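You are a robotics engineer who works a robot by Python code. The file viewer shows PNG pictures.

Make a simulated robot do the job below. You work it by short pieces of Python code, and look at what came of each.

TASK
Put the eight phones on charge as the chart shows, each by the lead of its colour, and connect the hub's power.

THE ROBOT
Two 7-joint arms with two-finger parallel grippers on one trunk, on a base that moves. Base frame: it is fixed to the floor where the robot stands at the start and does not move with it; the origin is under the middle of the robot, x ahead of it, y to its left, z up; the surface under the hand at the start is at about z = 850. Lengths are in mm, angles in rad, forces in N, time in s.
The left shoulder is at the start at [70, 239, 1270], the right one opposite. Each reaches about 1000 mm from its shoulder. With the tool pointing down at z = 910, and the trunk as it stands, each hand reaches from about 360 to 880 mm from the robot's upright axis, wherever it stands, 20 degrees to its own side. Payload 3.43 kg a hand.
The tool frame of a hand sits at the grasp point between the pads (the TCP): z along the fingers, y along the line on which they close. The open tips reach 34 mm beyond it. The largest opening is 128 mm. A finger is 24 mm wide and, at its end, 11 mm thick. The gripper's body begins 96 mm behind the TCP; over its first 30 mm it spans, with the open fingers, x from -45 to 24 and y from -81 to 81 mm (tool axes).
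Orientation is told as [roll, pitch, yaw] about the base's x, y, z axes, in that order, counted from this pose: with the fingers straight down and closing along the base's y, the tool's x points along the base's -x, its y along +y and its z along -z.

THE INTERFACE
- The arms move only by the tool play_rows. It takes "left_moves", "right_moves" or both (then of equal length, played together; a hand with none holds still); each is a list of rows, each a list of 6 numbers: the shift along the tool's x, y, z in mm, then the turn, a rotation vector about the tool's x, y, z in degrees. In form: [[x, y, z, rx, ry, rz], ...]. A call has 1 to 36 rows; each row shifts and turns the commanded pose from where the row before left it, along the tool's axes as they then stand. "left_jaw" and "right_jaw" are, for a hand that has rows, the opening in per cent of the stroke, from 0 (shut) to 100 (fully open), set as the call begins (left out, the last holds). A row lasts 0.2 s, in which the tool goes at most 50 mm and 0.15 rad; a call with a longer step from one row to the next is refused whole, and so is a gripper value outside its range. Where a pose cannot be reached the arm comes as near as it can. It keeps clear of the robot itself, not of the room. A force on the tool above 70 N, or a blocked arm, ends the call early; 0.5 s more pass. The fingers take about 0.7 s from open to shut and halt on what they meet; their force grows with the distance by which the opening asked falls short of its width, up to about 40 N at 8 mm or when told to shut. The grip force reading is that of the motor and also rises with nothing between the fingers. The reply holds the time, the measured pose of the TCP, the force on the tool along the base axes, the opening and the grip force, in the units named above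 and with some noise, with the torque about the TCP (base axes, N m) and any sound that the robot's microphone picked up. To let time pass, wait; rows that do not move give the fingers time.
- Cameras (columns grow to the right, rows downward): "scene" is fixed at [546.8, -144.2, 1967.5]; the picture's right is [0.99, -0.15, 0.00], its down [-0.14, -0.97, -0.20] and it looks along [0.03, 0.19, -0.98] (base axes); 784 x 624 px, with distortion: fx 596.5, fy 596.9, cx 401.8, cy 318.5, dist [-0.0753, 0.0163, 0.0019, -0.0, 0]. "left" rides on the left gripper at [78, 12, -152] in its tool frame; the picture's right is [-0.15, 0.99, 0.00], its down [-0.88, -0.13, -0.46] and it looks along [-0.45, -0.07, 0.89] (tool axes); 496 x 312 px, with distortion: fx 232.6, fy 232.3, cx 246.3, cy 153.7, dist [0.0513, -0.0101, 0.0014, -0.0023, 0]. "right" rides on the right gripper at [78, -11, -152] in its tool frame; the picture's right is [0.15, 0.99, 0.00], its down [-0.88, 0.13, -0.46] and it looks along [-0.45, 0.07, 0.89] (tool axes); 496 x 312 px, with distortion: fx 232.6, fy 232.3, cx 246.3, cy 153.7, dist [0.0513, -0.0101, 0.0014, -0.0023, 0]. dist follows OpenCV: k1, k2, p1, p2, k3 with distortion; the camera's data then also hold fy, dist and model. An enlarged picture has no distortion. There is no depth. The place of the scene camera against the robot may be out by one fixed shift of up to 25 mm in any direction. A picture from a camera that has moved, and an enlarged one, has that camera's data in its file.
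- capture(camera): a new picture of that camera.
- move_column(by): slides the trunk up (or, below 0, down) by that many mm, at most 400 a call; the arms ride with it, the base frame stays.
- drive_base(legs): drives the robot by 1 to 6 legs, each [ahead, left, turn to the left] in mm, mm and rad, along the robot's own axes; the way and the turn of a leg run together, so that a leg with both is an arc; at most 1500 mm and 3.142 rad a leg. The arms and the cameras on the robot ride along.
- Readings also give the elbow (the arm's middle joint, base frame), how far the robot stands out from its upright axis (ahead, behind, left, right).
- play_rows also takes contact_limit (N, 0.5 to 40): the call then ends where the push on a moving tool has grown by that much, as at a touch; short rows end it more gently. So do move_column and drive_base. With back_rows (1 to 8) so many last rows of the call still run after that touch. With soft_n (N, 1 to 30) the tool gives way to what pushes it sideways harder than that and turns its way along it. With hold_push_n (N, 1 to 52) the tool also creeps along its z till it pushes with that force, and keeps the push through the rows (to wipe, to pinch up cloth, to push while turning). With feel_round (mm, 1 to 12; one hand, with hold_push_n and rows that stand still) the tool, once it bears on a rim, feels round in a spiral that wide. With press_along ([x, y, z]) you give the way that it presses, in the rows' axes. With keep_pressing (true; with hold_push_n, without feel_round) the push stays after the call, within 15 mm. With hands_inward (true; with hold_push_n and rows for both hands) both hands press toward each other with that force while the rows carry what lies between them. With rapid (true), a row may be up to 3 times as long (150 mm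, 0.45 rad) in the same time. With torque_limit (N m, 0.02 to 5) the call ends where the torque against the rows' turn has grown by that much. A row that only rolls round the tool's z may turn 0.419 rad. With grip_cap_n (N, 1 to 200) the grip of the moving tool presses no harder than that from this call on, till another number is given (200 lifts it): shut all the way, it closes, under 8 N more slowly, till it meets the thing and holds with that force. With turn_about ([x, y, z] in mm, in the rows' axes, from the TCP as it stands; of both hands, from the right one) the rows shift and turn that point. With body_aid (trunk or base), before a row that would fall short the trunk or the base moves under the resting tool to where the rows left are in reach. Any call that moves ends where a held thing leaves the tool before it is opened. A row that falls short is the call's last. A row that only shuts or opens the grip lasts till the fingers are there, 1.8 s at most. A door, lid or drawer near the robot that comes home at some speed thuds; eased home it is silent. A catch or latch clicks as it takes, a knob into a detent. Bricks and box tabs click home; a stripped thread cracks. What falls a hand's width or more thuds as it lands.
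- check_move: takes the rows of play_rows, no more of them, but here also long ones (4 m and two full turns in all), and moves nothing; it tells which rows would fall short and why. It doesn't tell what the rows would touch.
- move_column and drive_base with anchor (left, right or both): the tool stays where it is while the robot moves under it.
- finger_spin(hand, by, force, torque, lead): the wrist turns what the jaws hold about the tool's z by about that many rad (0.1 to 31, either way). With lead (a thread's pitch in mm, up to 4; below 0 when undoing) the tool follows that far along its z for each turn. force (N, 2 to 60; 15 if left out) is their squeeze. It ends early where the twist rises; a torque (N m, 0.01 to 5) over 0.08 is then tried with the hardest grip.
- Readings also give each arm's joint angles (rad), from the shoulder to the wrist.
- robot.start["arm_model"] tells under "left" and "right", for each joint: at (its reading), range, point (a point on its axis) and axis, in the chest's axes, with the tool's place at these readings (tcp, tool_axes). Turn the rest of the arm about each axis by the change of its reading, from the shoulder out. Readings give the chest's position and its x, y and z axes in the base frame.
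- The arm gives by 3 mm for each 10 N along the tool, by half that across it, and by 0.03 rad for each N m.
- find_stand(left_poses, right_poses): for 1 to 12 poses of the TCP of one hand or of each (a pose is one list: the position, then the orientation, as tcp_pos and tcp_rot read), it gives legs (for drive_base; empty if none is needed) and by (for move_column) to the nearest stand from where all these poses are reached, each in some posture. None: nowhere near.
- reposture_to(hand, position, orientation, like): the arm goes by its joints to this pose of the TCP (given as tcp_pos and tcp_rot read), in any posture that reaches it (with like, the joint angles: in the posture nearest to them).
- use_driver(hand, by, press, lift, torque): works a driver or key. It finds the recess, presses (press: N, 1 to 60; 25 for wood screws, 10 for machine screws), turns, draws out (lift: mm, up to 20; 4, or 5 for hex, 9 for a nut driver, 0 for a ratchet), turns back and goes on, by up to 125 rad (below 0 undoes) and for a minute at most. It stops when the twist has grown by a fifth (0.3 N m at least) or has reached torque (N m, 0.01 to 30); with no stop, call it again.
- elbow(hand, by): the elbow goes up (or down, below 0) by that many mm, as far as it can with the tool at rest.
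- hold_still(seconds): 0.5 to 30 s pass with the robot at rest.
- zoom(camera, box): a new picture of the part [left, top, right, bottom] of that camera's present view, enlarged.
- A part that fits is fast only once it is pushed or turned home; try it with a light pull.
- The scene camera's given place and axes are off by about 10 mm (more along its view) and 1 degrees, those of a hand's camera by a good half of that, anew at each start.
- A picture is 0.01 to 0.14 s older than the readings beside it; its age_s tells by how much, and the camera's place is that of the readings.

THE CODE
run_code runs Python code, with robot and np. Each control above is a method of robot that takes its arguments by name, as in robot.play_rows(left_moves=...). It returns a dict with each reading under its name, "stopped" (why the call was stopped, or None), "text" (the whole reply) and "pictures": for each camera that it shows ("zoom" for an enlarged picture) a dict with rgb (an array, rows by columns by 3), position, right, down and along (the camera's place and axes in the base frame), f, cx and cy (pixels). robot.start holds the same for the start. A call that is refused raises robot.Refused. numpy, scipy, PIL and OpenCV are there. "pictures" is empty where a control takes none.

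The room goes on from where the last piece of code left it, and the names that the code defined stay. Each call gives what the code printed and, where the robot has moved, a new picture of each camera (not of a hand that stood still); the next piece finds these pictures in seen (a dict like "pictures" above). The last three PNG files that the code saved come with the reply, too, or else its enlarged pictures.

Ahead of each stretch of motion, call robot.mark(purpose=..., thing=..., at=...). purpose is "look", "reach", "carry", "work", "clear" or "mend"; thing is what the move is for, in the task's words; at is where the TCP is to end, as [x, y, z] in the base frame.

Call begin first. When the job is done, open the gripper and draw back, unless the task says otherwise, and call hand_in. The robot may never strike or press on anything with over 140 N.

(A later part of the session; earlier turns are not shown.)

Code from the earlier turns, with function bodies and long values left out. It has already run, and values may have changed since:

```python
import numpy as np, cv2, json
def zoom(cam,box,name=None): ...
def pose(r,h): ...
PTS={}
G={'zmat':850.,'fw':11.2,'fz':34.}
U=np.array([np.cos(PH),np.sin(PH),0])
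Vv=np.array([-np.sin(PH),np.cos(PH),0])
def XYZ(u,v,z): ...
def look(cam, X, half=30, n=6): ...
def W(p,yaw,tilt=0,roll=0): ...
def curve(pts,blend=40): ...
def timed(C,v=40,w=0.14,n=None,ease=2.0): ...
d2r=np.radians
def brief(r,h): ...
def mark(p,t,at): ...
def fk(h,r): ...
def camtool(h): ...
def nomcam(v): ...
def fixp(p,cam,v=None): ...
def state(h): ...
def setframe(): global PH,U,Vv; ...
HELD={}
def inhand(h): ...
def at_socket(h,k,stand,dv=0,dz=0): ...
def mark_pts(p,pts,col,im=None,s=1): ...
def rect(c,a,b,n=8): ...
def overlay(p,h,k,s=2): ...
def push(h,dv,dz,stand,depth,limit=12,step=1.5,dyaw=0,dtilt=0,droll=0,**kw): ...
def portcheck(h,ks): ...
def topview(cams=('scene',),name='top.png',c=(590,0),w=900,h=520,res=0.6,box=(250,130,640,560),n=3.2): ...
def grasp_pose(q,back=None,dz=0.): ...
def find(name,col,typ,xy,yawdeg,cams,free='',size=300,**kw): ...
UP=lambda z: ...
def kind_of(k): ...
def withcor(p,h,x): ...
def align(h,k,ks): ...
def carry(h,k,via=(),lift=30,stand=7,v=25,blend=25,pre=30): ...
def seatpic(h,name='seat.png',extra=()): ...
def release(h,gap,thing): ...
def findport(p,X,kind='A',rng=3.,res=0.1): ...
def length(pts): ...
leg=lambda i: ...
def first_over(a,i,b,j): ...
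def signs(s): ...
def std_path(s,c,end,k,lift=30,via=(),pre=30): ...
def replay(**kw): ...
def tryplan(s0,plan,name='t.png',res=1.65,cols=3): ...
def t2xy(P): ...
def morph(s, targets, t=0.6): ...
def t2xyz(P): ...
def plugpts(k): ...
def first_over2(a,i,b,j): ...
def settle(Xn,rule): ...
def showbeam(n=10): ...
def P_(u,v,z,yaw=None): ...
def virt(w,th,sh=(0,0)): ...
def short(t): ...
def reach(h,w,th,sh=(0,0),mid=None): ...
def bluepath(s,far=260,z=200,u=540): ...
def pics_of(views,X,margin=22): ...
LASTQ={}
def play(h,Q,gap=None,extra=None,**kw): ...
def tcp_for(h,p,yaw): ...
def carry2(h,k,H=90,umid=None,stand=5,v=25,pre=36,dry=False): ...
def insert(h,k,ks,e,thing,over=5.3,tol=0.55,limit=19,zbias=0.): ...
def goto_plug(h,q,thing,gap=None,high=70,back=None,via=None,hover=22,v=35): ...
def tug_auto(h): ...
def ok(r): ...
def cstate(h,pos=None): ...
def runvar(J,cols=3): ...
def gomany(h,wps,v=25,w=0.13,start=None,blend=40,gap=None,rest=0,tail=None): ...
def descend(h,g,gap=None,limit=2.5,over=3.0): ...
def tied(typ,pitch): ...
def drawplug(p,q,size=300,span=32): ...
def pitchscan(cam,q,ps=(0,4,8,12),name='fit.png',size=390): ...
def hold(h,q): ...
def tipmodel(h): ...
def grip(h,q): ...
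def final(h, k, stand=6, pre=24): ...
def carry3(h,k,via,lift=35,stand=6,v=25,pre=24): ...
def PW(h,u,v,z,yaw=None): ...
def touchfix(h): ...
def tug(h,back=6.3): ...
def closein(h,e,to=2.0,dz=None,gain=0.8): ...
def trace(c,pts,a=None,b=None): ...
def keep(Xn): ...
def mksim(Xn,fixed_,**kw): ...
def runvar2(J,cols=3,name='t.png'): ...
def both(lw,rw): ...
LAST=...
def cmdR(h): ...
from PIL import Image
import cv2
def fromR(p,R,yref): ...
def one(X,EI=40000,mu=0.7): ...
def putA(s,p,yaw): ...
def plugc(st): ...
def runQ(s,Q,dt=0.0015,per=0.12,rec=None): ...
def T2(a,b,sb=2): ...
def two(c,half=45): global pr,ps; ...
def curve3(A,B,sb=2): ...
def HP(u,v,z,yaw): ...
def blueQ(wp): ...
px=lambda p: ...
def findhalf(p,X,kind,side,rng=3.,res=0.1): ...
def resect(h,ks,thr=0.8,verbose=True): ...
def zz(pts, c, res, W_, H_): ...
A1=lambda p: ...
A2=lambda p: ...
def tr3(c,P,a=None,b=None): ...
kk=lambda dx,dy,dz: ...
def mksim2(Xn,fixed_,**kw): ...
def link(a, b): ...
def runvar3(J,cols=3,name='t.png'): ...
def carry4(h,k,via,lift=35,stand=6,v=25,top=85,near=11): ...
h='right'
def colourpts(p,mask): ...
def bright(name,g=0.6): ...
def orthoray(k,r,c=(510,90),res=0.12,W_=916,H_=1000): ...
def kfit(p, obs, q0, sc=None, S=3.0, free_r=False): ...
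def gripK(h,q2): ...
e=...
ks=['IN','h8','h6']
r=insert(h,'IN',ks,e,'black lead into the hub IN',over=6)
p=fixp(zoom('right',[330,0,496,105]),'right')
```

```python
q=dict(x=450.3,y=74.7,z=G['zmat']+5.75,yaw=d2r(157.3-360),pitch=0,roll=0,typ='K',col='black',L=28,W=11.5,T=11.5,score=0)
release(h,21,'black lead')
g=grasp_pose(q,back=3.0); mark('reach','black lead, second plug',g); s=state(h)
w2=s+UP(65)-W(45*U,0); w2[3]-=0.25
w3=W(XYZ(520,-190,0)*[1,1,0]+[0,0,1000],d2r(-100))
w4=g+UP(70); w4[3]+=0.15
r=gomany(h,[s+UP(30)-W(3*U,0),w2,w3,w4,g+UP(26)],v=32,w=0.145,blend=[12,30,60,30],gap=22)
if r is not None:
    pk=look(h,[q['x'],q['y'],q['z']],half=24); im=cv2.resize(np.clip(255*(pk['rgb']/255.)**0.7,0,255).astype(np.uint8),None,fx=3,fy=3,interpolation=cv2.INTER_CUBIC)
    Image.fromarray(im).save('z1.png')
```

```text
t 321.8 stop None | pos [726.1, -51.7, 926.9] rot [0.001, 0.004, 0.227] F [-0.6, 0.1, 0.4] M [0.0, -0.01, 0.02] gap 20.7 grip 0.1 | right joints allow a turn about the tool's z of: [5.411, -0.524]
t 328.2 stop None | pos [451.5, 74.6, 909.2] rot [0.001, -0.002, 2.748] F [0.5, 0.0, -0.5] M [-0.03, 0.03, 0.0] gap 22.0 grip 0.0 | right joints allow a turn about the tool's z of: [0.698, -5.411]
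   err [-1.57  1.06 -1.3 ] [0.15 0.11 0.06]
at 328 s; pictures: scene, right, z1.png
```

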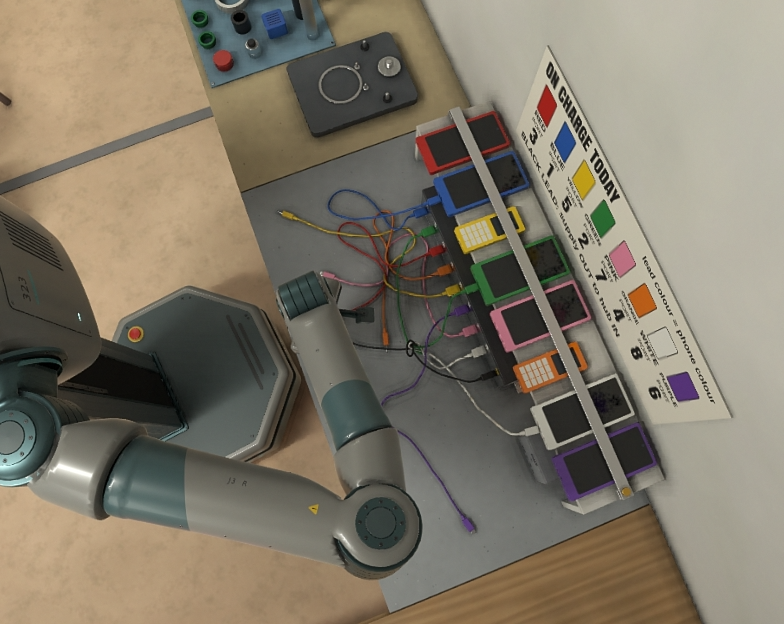

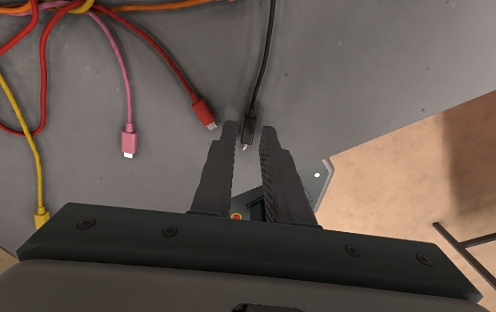

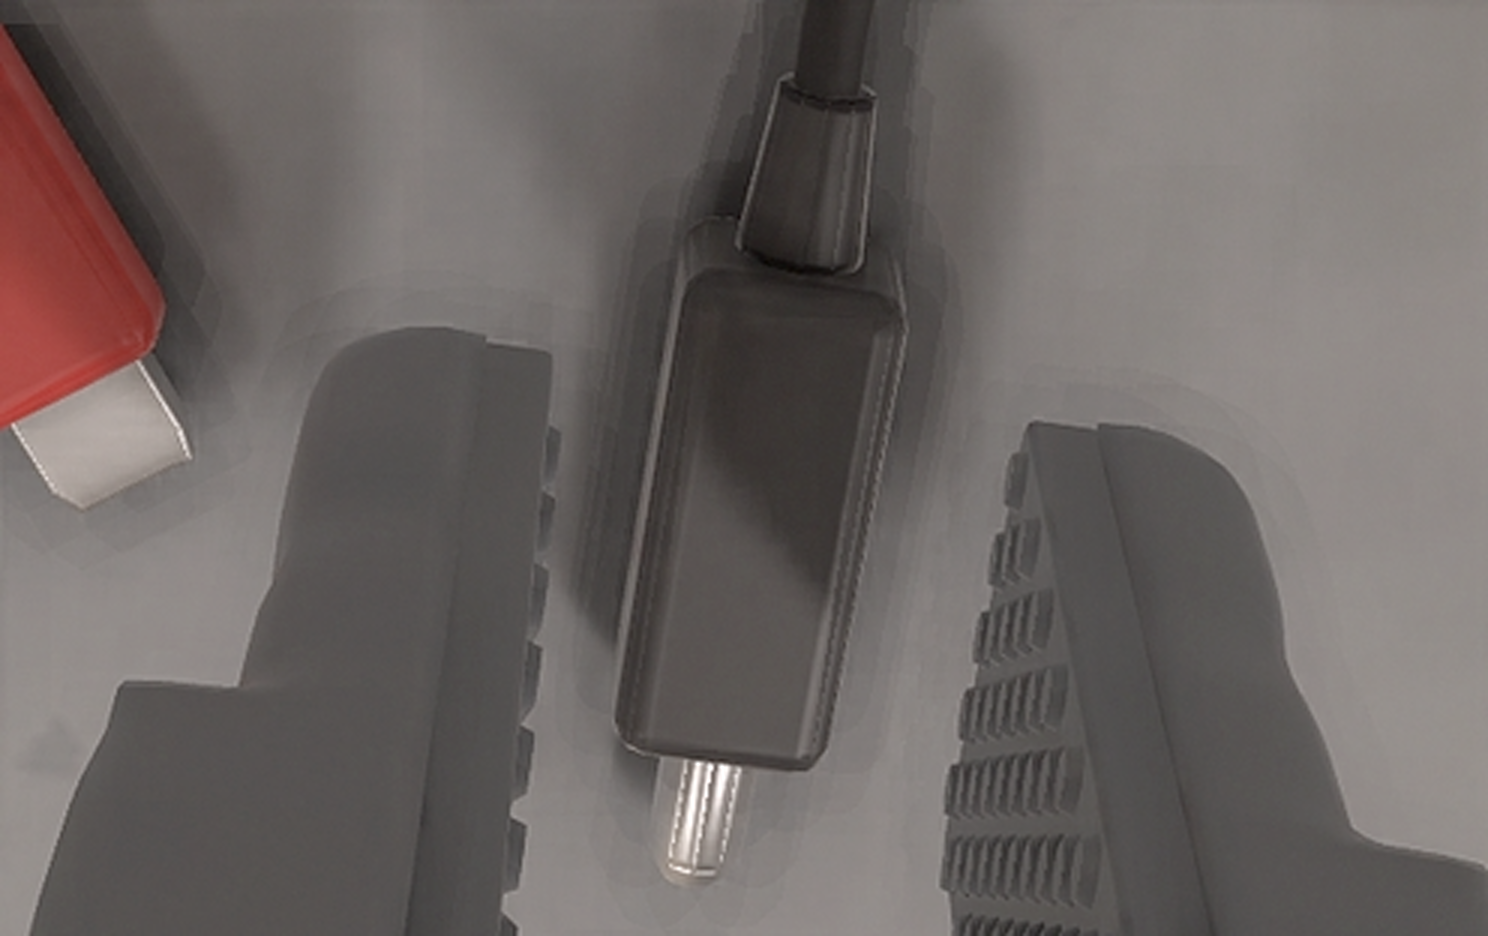

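```python
obs=dict(end=(829,88),base=(800,246),tip=(693,846),rr=(712,316),rl=(872,332),fl=(797,755),fr=(647,740))
q=kfit(pk,obs,q); g=grasp_pose(q,back=3.0)
r=descend(h,g,gap=20,over=2.0); touched=r['stopped'] is not None
pk=look(h,[q['x'],q['y'],q['z']],half=24); im=cv2.resize(np.clip(255*(pk['rgb']/255.)**0.7,0,255).astype(np.uint8),None,fx=3,fy=3,interpolation=cv2.INTER_CUBIC)
Image.fromarray(im).save('z1.png'); t,R=pose(LAST,h); print(R.T@(np.array([q['x'],q['y'],q['z']])-t))
```

```text
x 448.70 y 75.17 z 854.68 yaw -202.94 pitch -1.09 roll -0.69 L 28.00 W 11.50 T 11.50 score 0.00 r 1.74 rms 0.19 [0. 0.]
t 330.8 stop None | pos [454.1, 75.0, 884.2] rot [-0.002, -0.003, 2.74] F [-1.8, 0.1, 0.5] M [0.01, 0.04, 0.02] gap 19.9 grip 0.1 | right joints allow a turn about the tool's z of: [0.698, -5.411]
   err [2.63 1.   1.65] [-0.07  0.17 -0.11]
[-4.94  2.02 29.53]
at 331 s; pictures: scene, right, z1.png
```

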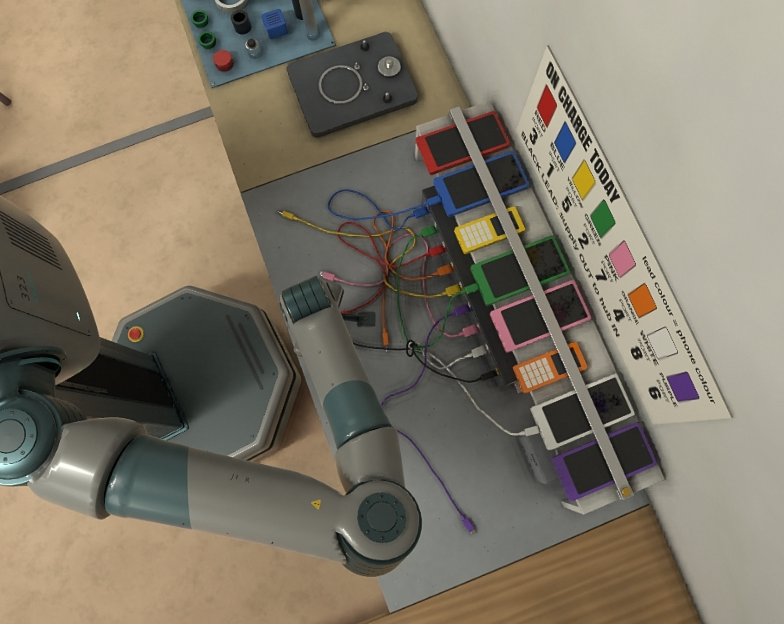

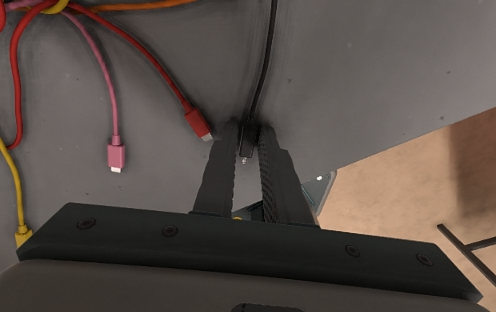

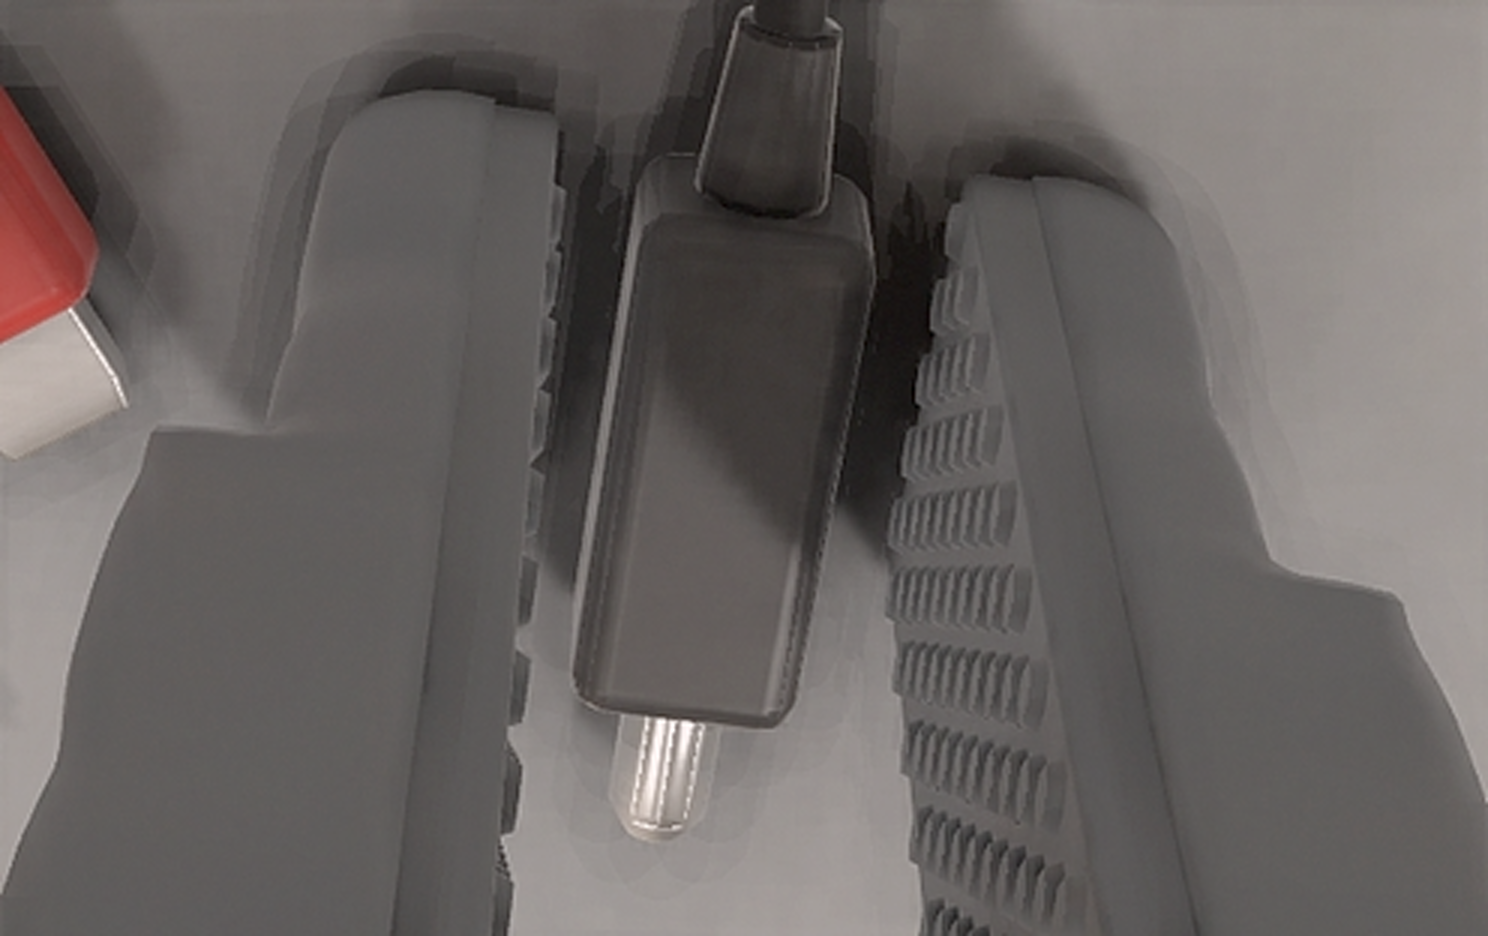

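```python
obs=dict(end=(789,22),base=(762,186),tip=(655,797),rr=(670,255),rl=(838,272),fl=(763,712),fr=(608,695))
q2=kfit(pk,obs,q)
if q2['pitch']<0: q2['pitch']=0.; q2['z']=G['zmat']+5.75
gripK(h,q2); print(HELD[h]['c'],HELD[h]['tip'],np.degrees(HELD[h]['tilt']))
if 9.5<LAST['right_finger_gap']<11.5:
    mark('carry','black lead, to the supply OUT',at_socket(h,'OUT',6))
    s=cstate(h)
    r=gomany(h,[s+UP(35),PW(h,470,-130,60,-165),PW(h,525,-230,62,-115),PW(h,570,-285,62,-80)],v=18,start=LASTQ[h],blend=[25,60,60])
    topview()
```

```text
x 450.94 y 76.66 z 854.79 yaw -202.93 pitch -1.53 roll -0.86 L 28.00 W 11.50 T 11.50 score 0.00 r 1.71 rms 0.14 [0. 0.]
t 331.3 stop None | pos [454.2, 75.2, 884.4] rot [0.0, -0.001, 2.74] F [1.3, -0.6, 3.0] M [0.02, -0.04, 0.02] gap 10.9 grip 40.0 | right joints allow a turn about the tool's z of: [0.698, -5.411] / right_mean force: [0.39, -0.21, 1.87]
[-3.47 -0.1  29.84] [-26.97  -0.1   29.91] 0.17188733853924698
t 336.0 stop None | pos [620.8, -147.0, 941.0] rot [0.002, -0.006, -1.397] F [1.0, 0.6, -0.1] M [-0.01, -0.02, 0.0] gap 10.9 grip 40.3 | right joints allow a turn about the tool's z of: [3.665, -2.094]
   err [ 1.69 -1.58  0.55] [-0.04  0.17  0.11]
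at 336 s; pictures: scene, right, fit.png, top.png
```

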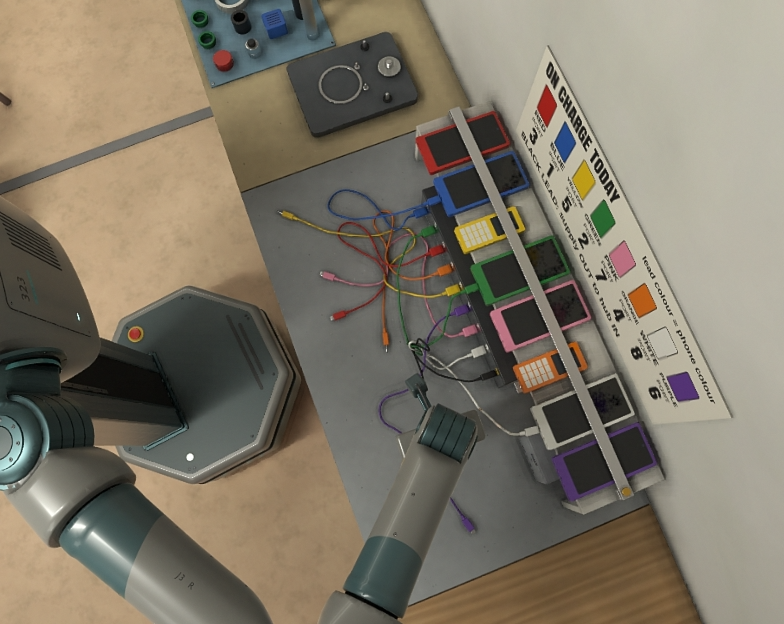

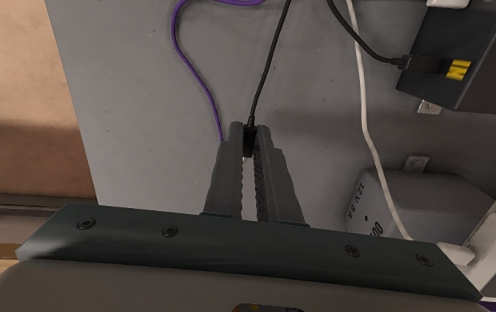

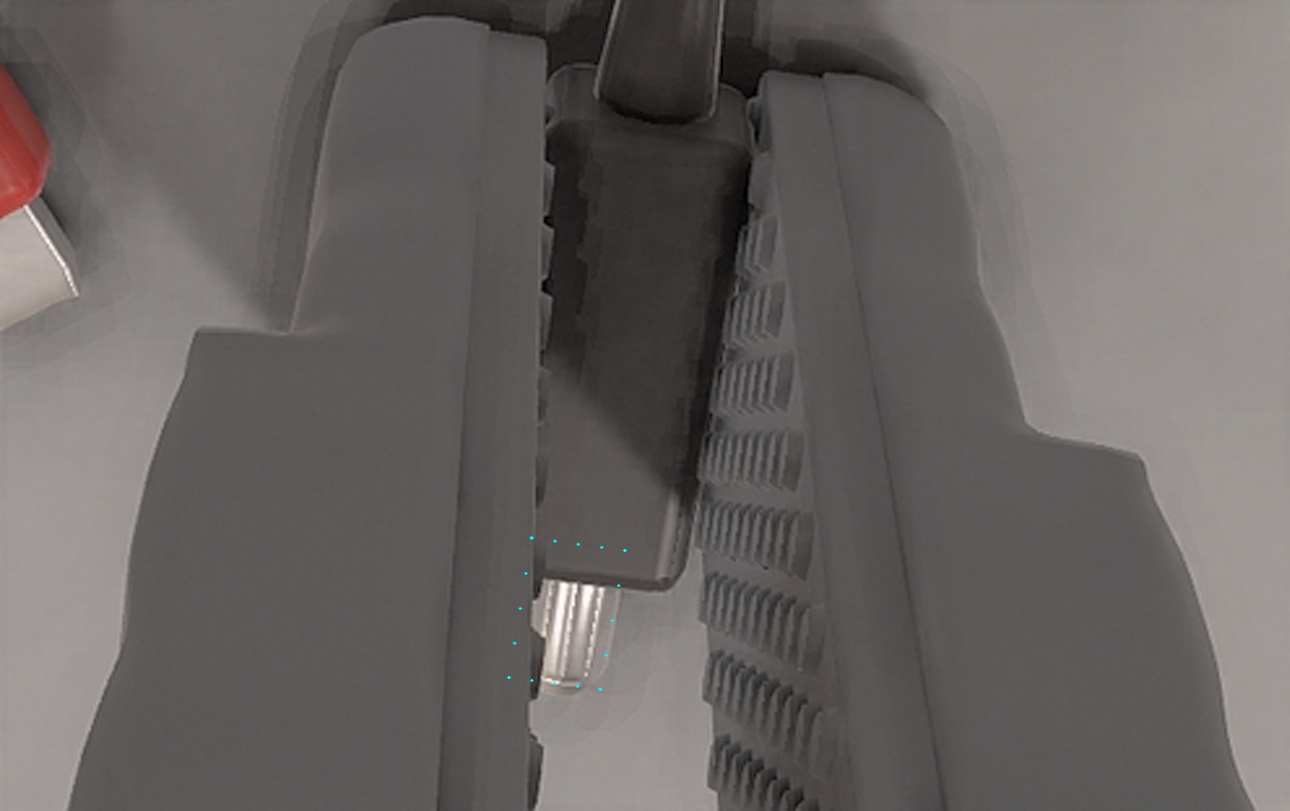

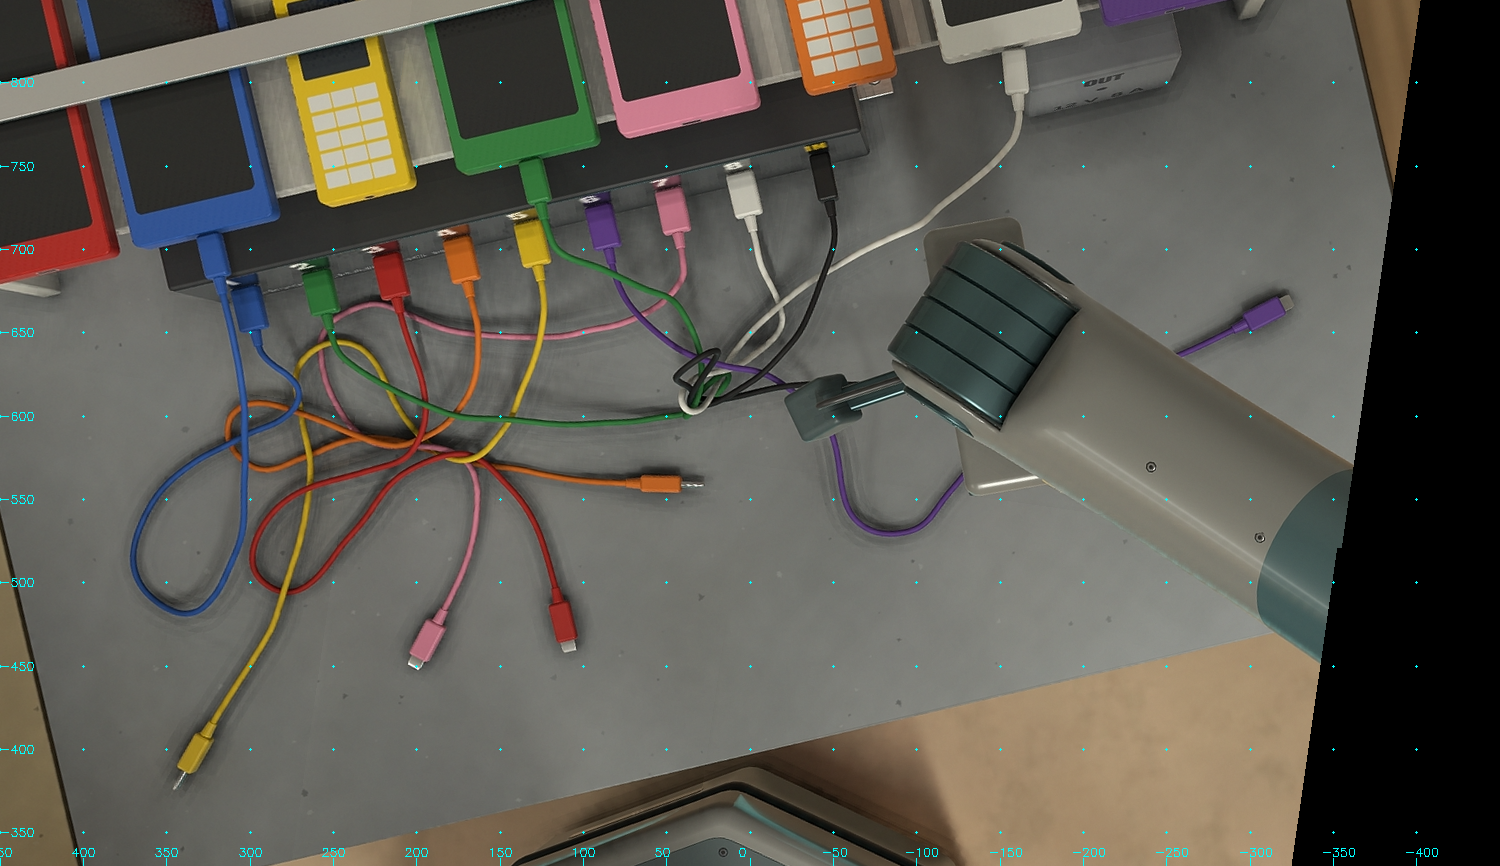

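```python
s=cstate(h,LASTQ[h])
Q=timed(curve([s,PW(h,600,-350,58,-72),PW(h,632,-420,55,-58)],40),5,0.1,ease=1.0); print(len(Q))
r=play(h,Q,contact_limit=3.0)
topview()
```

```text
32
t 342.9 stop None | pos [710.5, -264.8, 933.7] rot [-0.002, -0.006, -1.011] F [0.1, 2.1, -0.2] M [0.04, 0.0, -0.01] gap 10.9 grip 39.8 | right joints allow a turn about the tool's z of: [4.538, -1.396]
   err [ 1.79 -1.41  0.25] [ 0.07  0.17 -0.11]
at 343 s; pictures: scene, right, top.png
```

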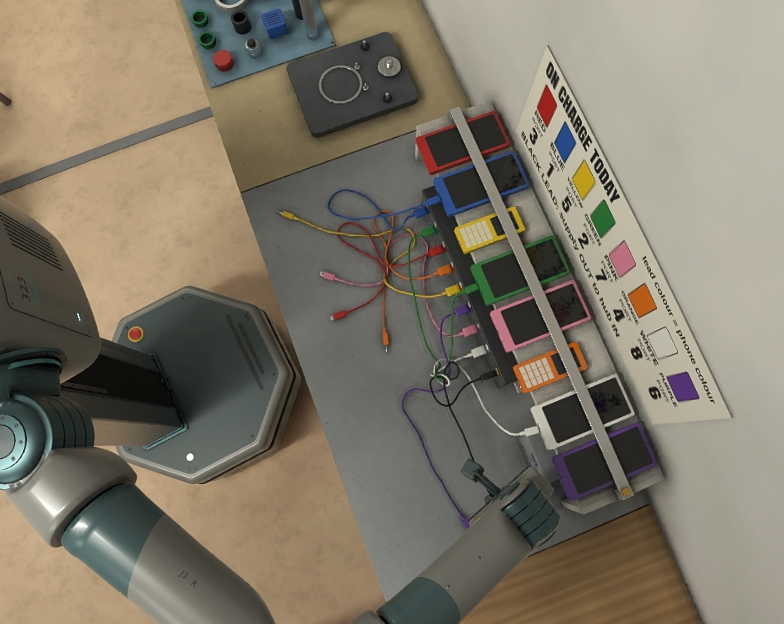

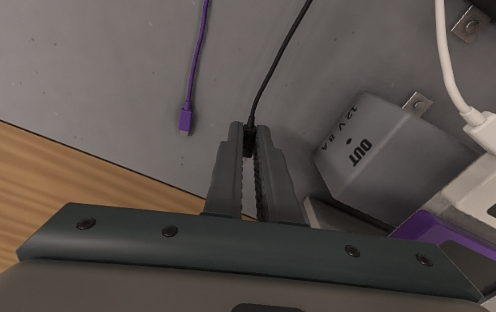

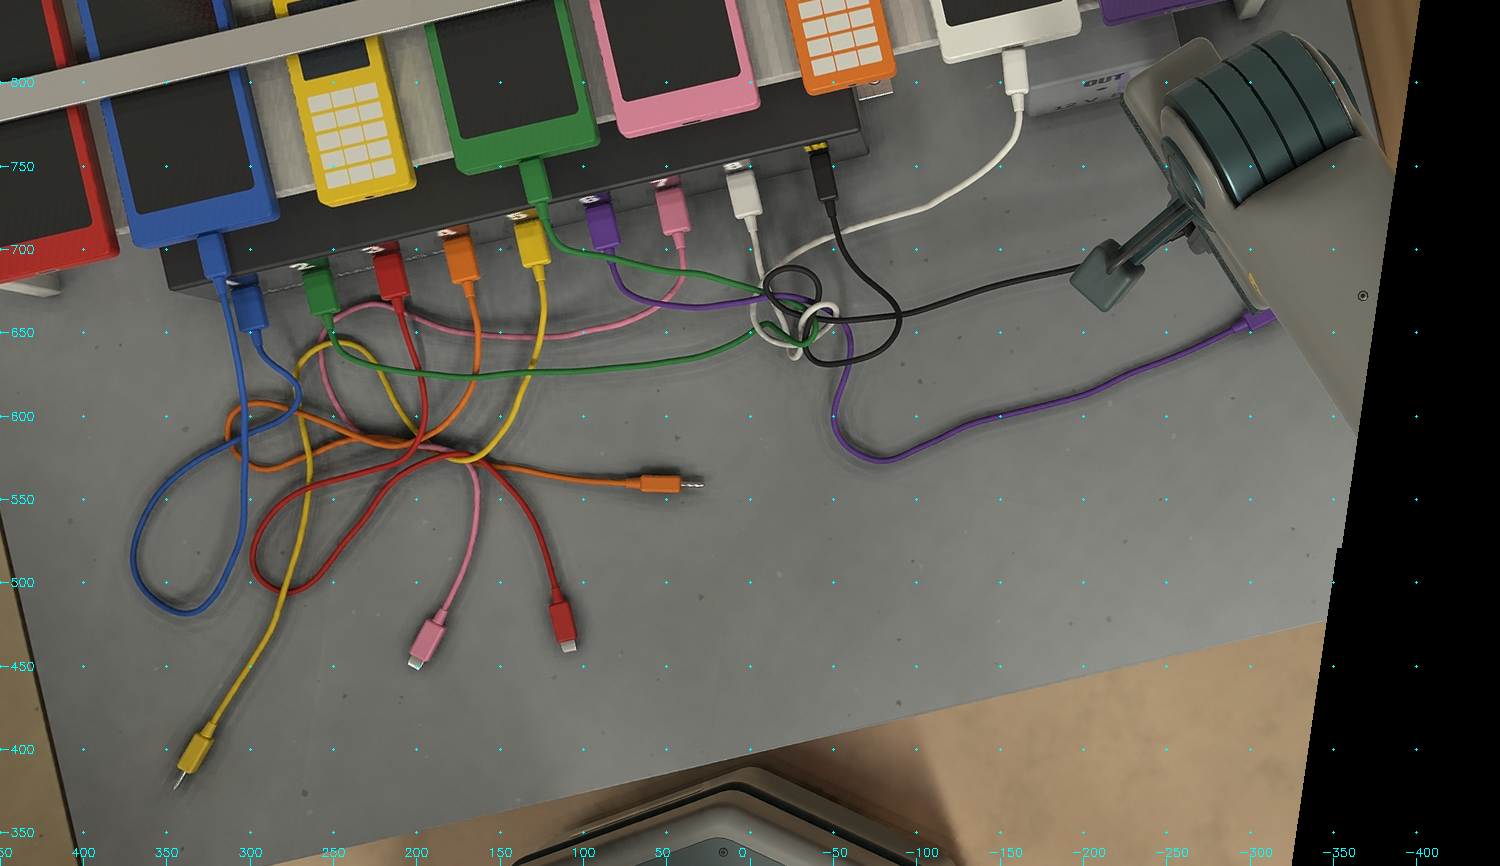

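```python
k='OUT'
r=gomany(h,[at_socket(h,k,42),at_socket(h,k,24)],v=12,w=0.13,start=LASTQ[h],blend=[18],tail=final(h,k,6,24))
ks=['OUT','purple']
if r is not None:
    e=align(h,k,ks)
    p=look(h,PTS['white']-10*U,half=25); Image.fromarray(cv2.resize(p['rgb'],None,fx=2,fy=2,interpolation=cv2.INTER_CUBIC)).save('z1.png')
```

```text
t 347.3 stop None | pos [758.2, -218.3, 920.5] rot [0.001, -0.003, 0.223] F [1.2, 0.0, -0.5] M [0.0, -0.01, -0.06] gap 10.9 grip 39.6 | right joints allow a turn about the tool's z of: [5.934, 0.0]
   err [ 2.07 -1.88  0.12] [-0.27  0.    0.06]
  port OUT [-0.  -0.5  1.1] 0.50
  port purple [-0.    1.8   0.35] 0.51
resect [] shift [0. 0. 0.] rot [0. 0. 0.] res 0
tip-socket [-4.41 -2.4   0.12] raw [-4.41 -2.4   0.12] lift 36.299999999999955 yaw,tilt,roll err [-0.27  0.    0.06]
at 347 s; pictures: scene, right, align.png, z1.png
```

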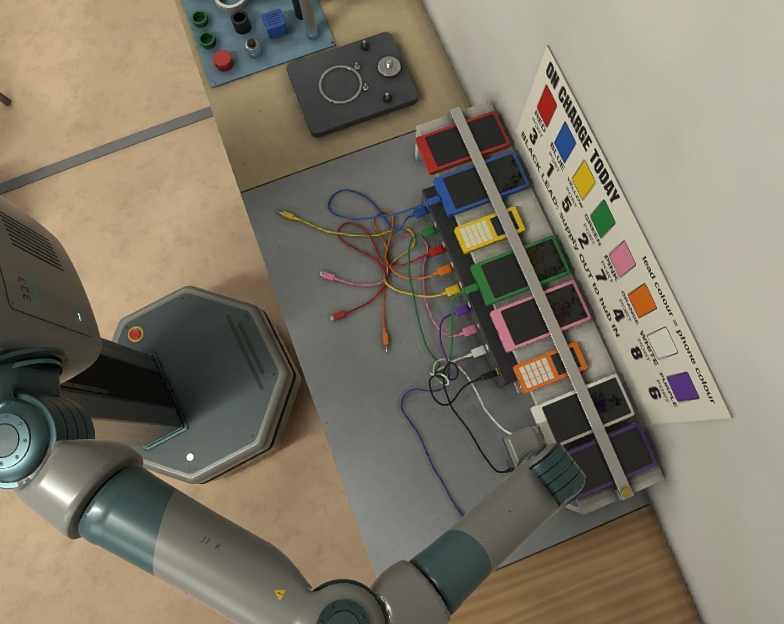

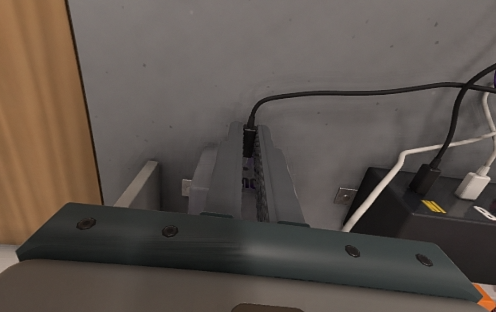

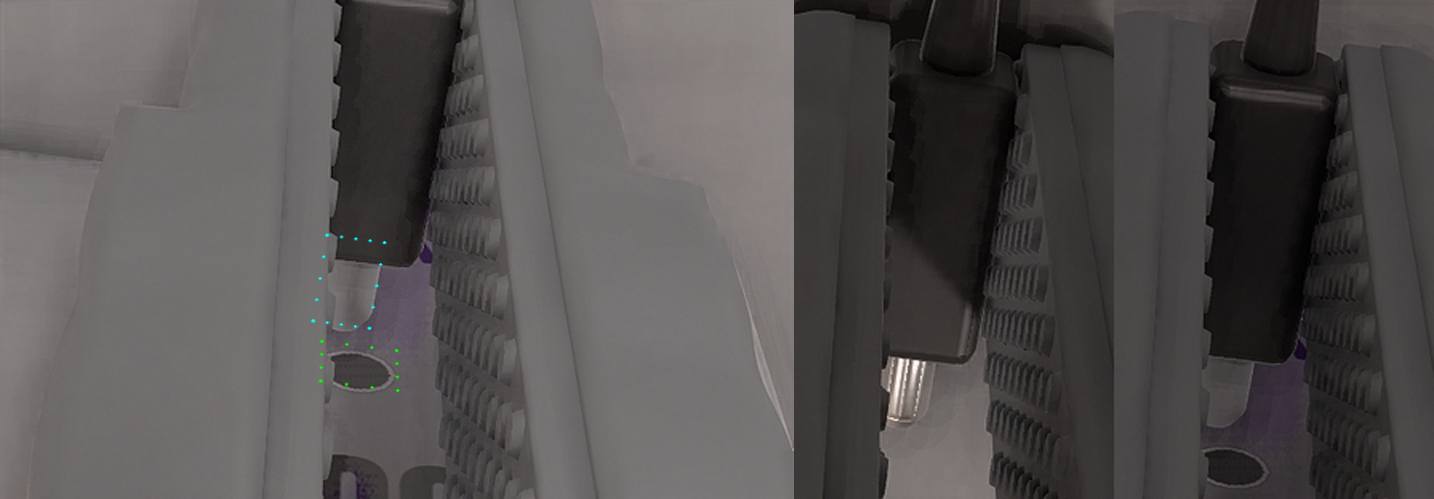

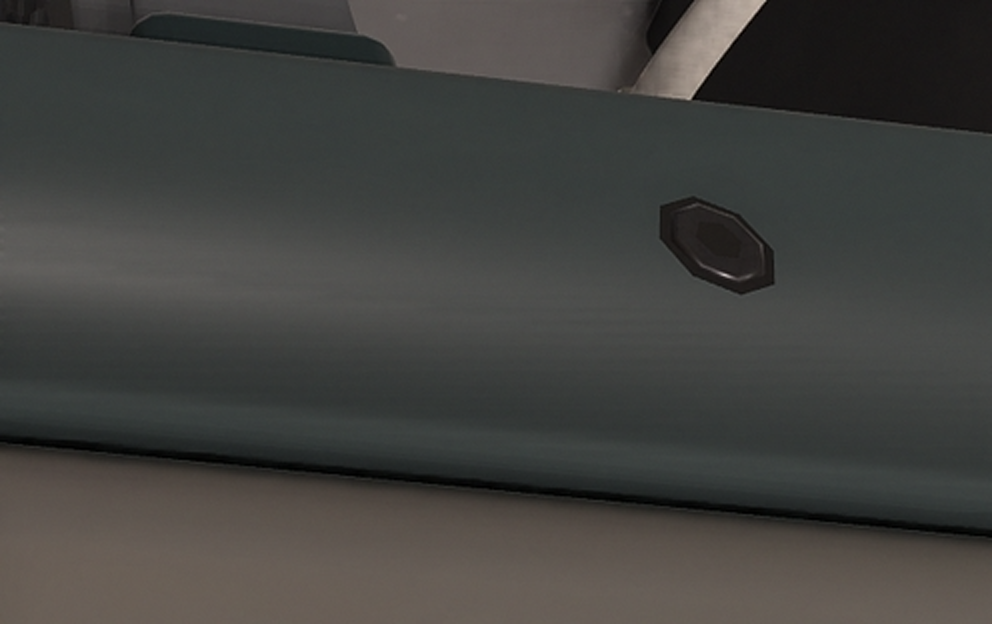

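```python
mark('work','black lead into the supply OUT',at_socket(h,k,-9.5))
closein(h,np.array([-4.9,-1.95,-0.2]),to=2.3)
e=align(h,k,['OUT'])
```

```text
t 348.2 stop None | pos [761.1, -215.8, 921.2] rot [0.001, -0.001, 0.225] F [-0.3, -0.1, -0.4] M [0.04, 0.05, 0.0] gap 10.9 grip 39.3 | right joints allow a turn about the tool's z of: [5.934, 0.0]
   err [0.72 0.39 0.54] [ 0.11 -0.11  0.  ]
  port OUT [ 0.  -1.3  3.1] 0.41
resect [] shift [0. 0. 0.] rot [0. 0. 0.] res 0
tip-socket [-1.08 -0.56  0.77] raw [-1.08 -0.56  0.77] lift 37.0 yaw,tilt,roll err [-0.16 -0.11  0.06]
at 348 s; pictures: scene, right, align.png
```

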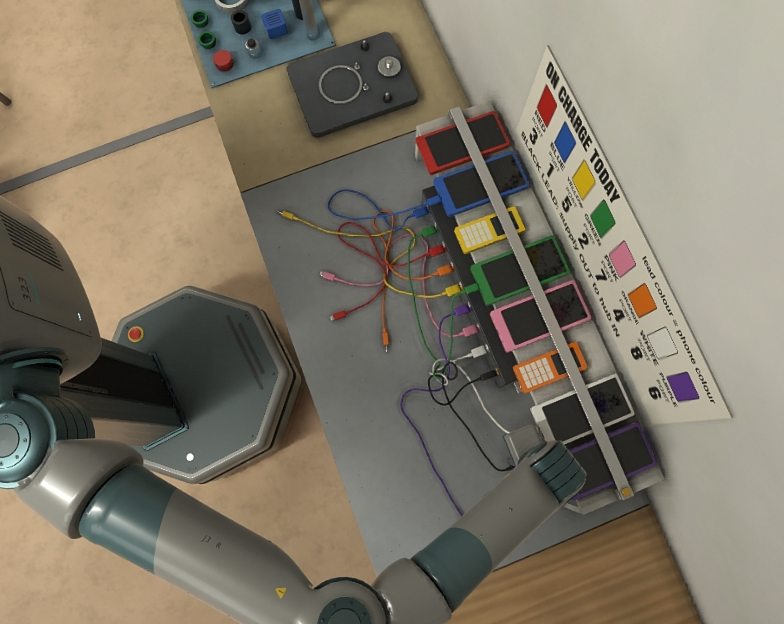

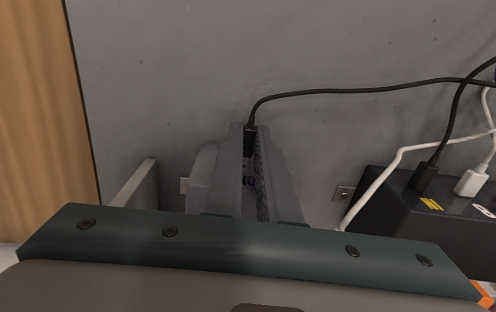

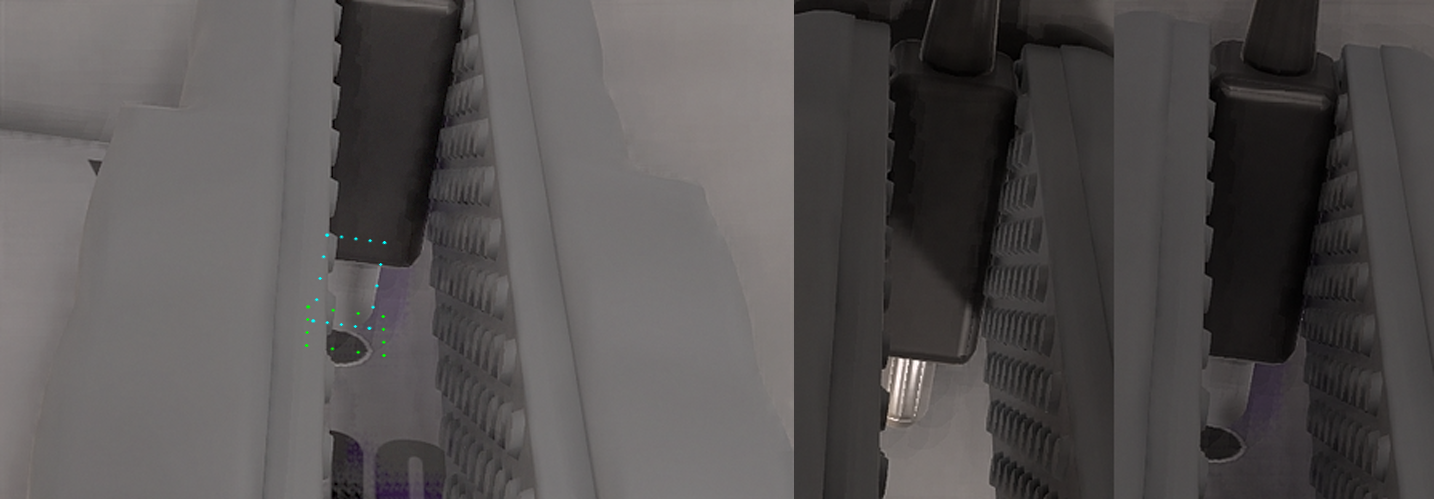

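```python
r=push(h,-0.4,-0.3,2.0,9.5+5.5,limit=19,step=1.4); HELD[h]['seat']=seatpic(h)
if ok(r): tug_auto(h)
```

```text
t 351.5 stop None | pos [772.3, -213.2, 919.7] rot [-0.001, 0.011, 0.224] F [-10.2, -2.8, -0.1] M [-0.07, 0.26, -0.02] gap 10.3 grip 40.1 | right joints allow a turn about the tool's z of: [5.934, 0.0] / heard: snap
   err [-5.45 -0.85 -1.2 ] [-0.06 -0.69 -0.11]
   moved [11.5  0.  -1.5] F [-10.57  -0.42  -0.1 ]
t 352.8 stop None | pos [771.9, -213.2, 919.4] rot [-0.001, -0.006, 0.225] F [1.7, -1.2, -0.3] M [-0.03, -0.05, -0.04] gap 10.3 grip 40.1 | right joints allow a turn about the tool's z of: [5.934, 0.0] / right_mean force: [1.33, -1.47, -0.35]
   err [ 6.13  1.51 -0.3 ] [0.06 0.97 0.  ]
   moved [-0.39  0.09 -0.3 ] pull [ 0.96 -1.73 -0.35]
at 353 s; pictures: scene, right, seat.png
```

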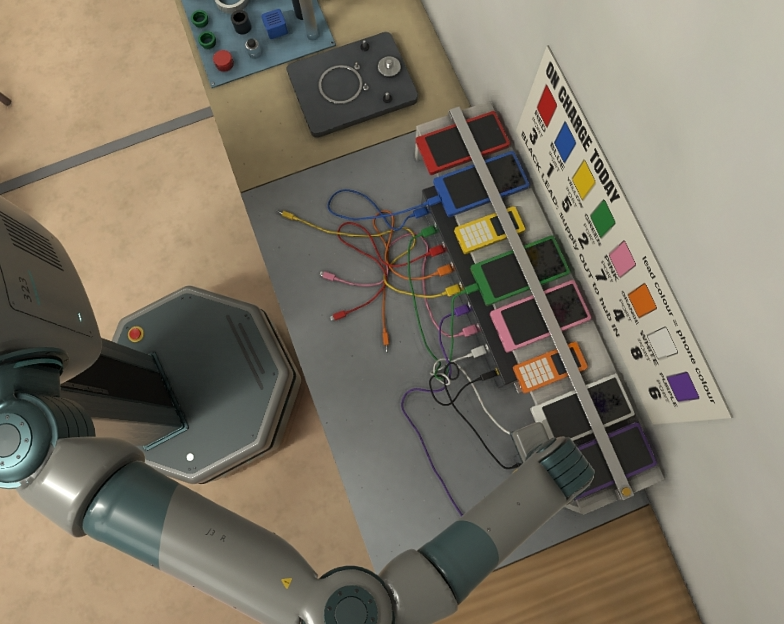

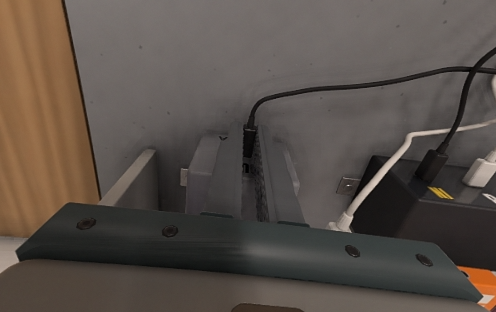

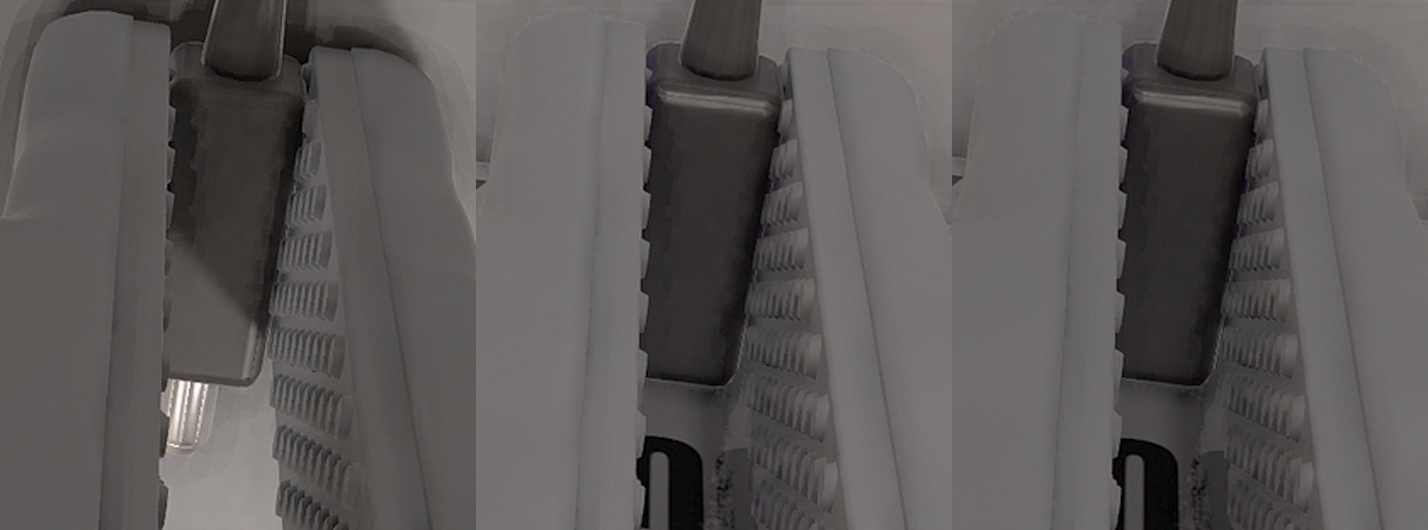

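```python
release(h,18,'black lead')
q=dict(x=662.0,y=-310.0,z=G['zmat']+3.4,yaw=d2r(-62),typ='C',col='purple')
g=grasp_pose(q); mark('reach','purple lead, phone plug',g); s=state(h)
w2=s+UP(32)-W(45*U+8*Vv,0); w2[3]-=0.12
w3=g+UP(55); w3[3]+=0.08
r=gomany(h,[s+UP(22)-W(4*U,0),w2,w3,g+UP(24)],v=25,w=0.14,blend=[10,25,25],gap=20)
if r is not None:
    q=find('purpleS','purple','C',(q['x'],q['y']),np.degrees(q['yaw']),['right'],size=400)
    out,ims=pitchscan('right',q,ps=(0,4,8),name='fit.png')
```

```text
t 353.6 stop None | pos [772.3, -212.7, 920.3] rot [-0.003, -0.005, 0.223] F [0.8, 1.1, 0.7] M [0.0, -0.04, -0.01] gap 17.7 grip 0.1 | right joints allow a turn about the tool's z of: [5.934, 0.0]
t 357.0 stop None | pos [659.5, -307.6, 909.4] rot [-0.002, 0.001, -1.084] F [-0.5, -0.3, 0.5] M [-0.02, -0.02, -0.03] gap 19.5 grip 0.0 | right joints allow a turn about the tool's z of: [4.538, -1.396]
   err [-1.02 -0.38  0.9 ] [-0.11 -0.06 -0.11]
purpleS x 661.95 y -310.02 z 852.02 yaw -63.31 pitch 0.00 roll 0.00 L 23.70 W 12.30 T 6.80 score 0.50
0 x 661.96 y -310.02 z 852.02 yaw -63.28 pitch 0.00 roll 0.00 L 23.70 W 12.30 T 6.80 score 0.50
4 x 661.83 y -309.89 z 852.76 yaw -63.04 pitch 4.00 roll 0.00 L 23.70 W 12.30 T 6.80 score 0.50
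8 x 661.74 y -309.82 z 853.47 yaw -62.78 pitch 8.00 roll 0.00 L 23.70 W 12.30 T 6.80 score 0.48
at 357 s; pictures: scene, right, fit.png
```

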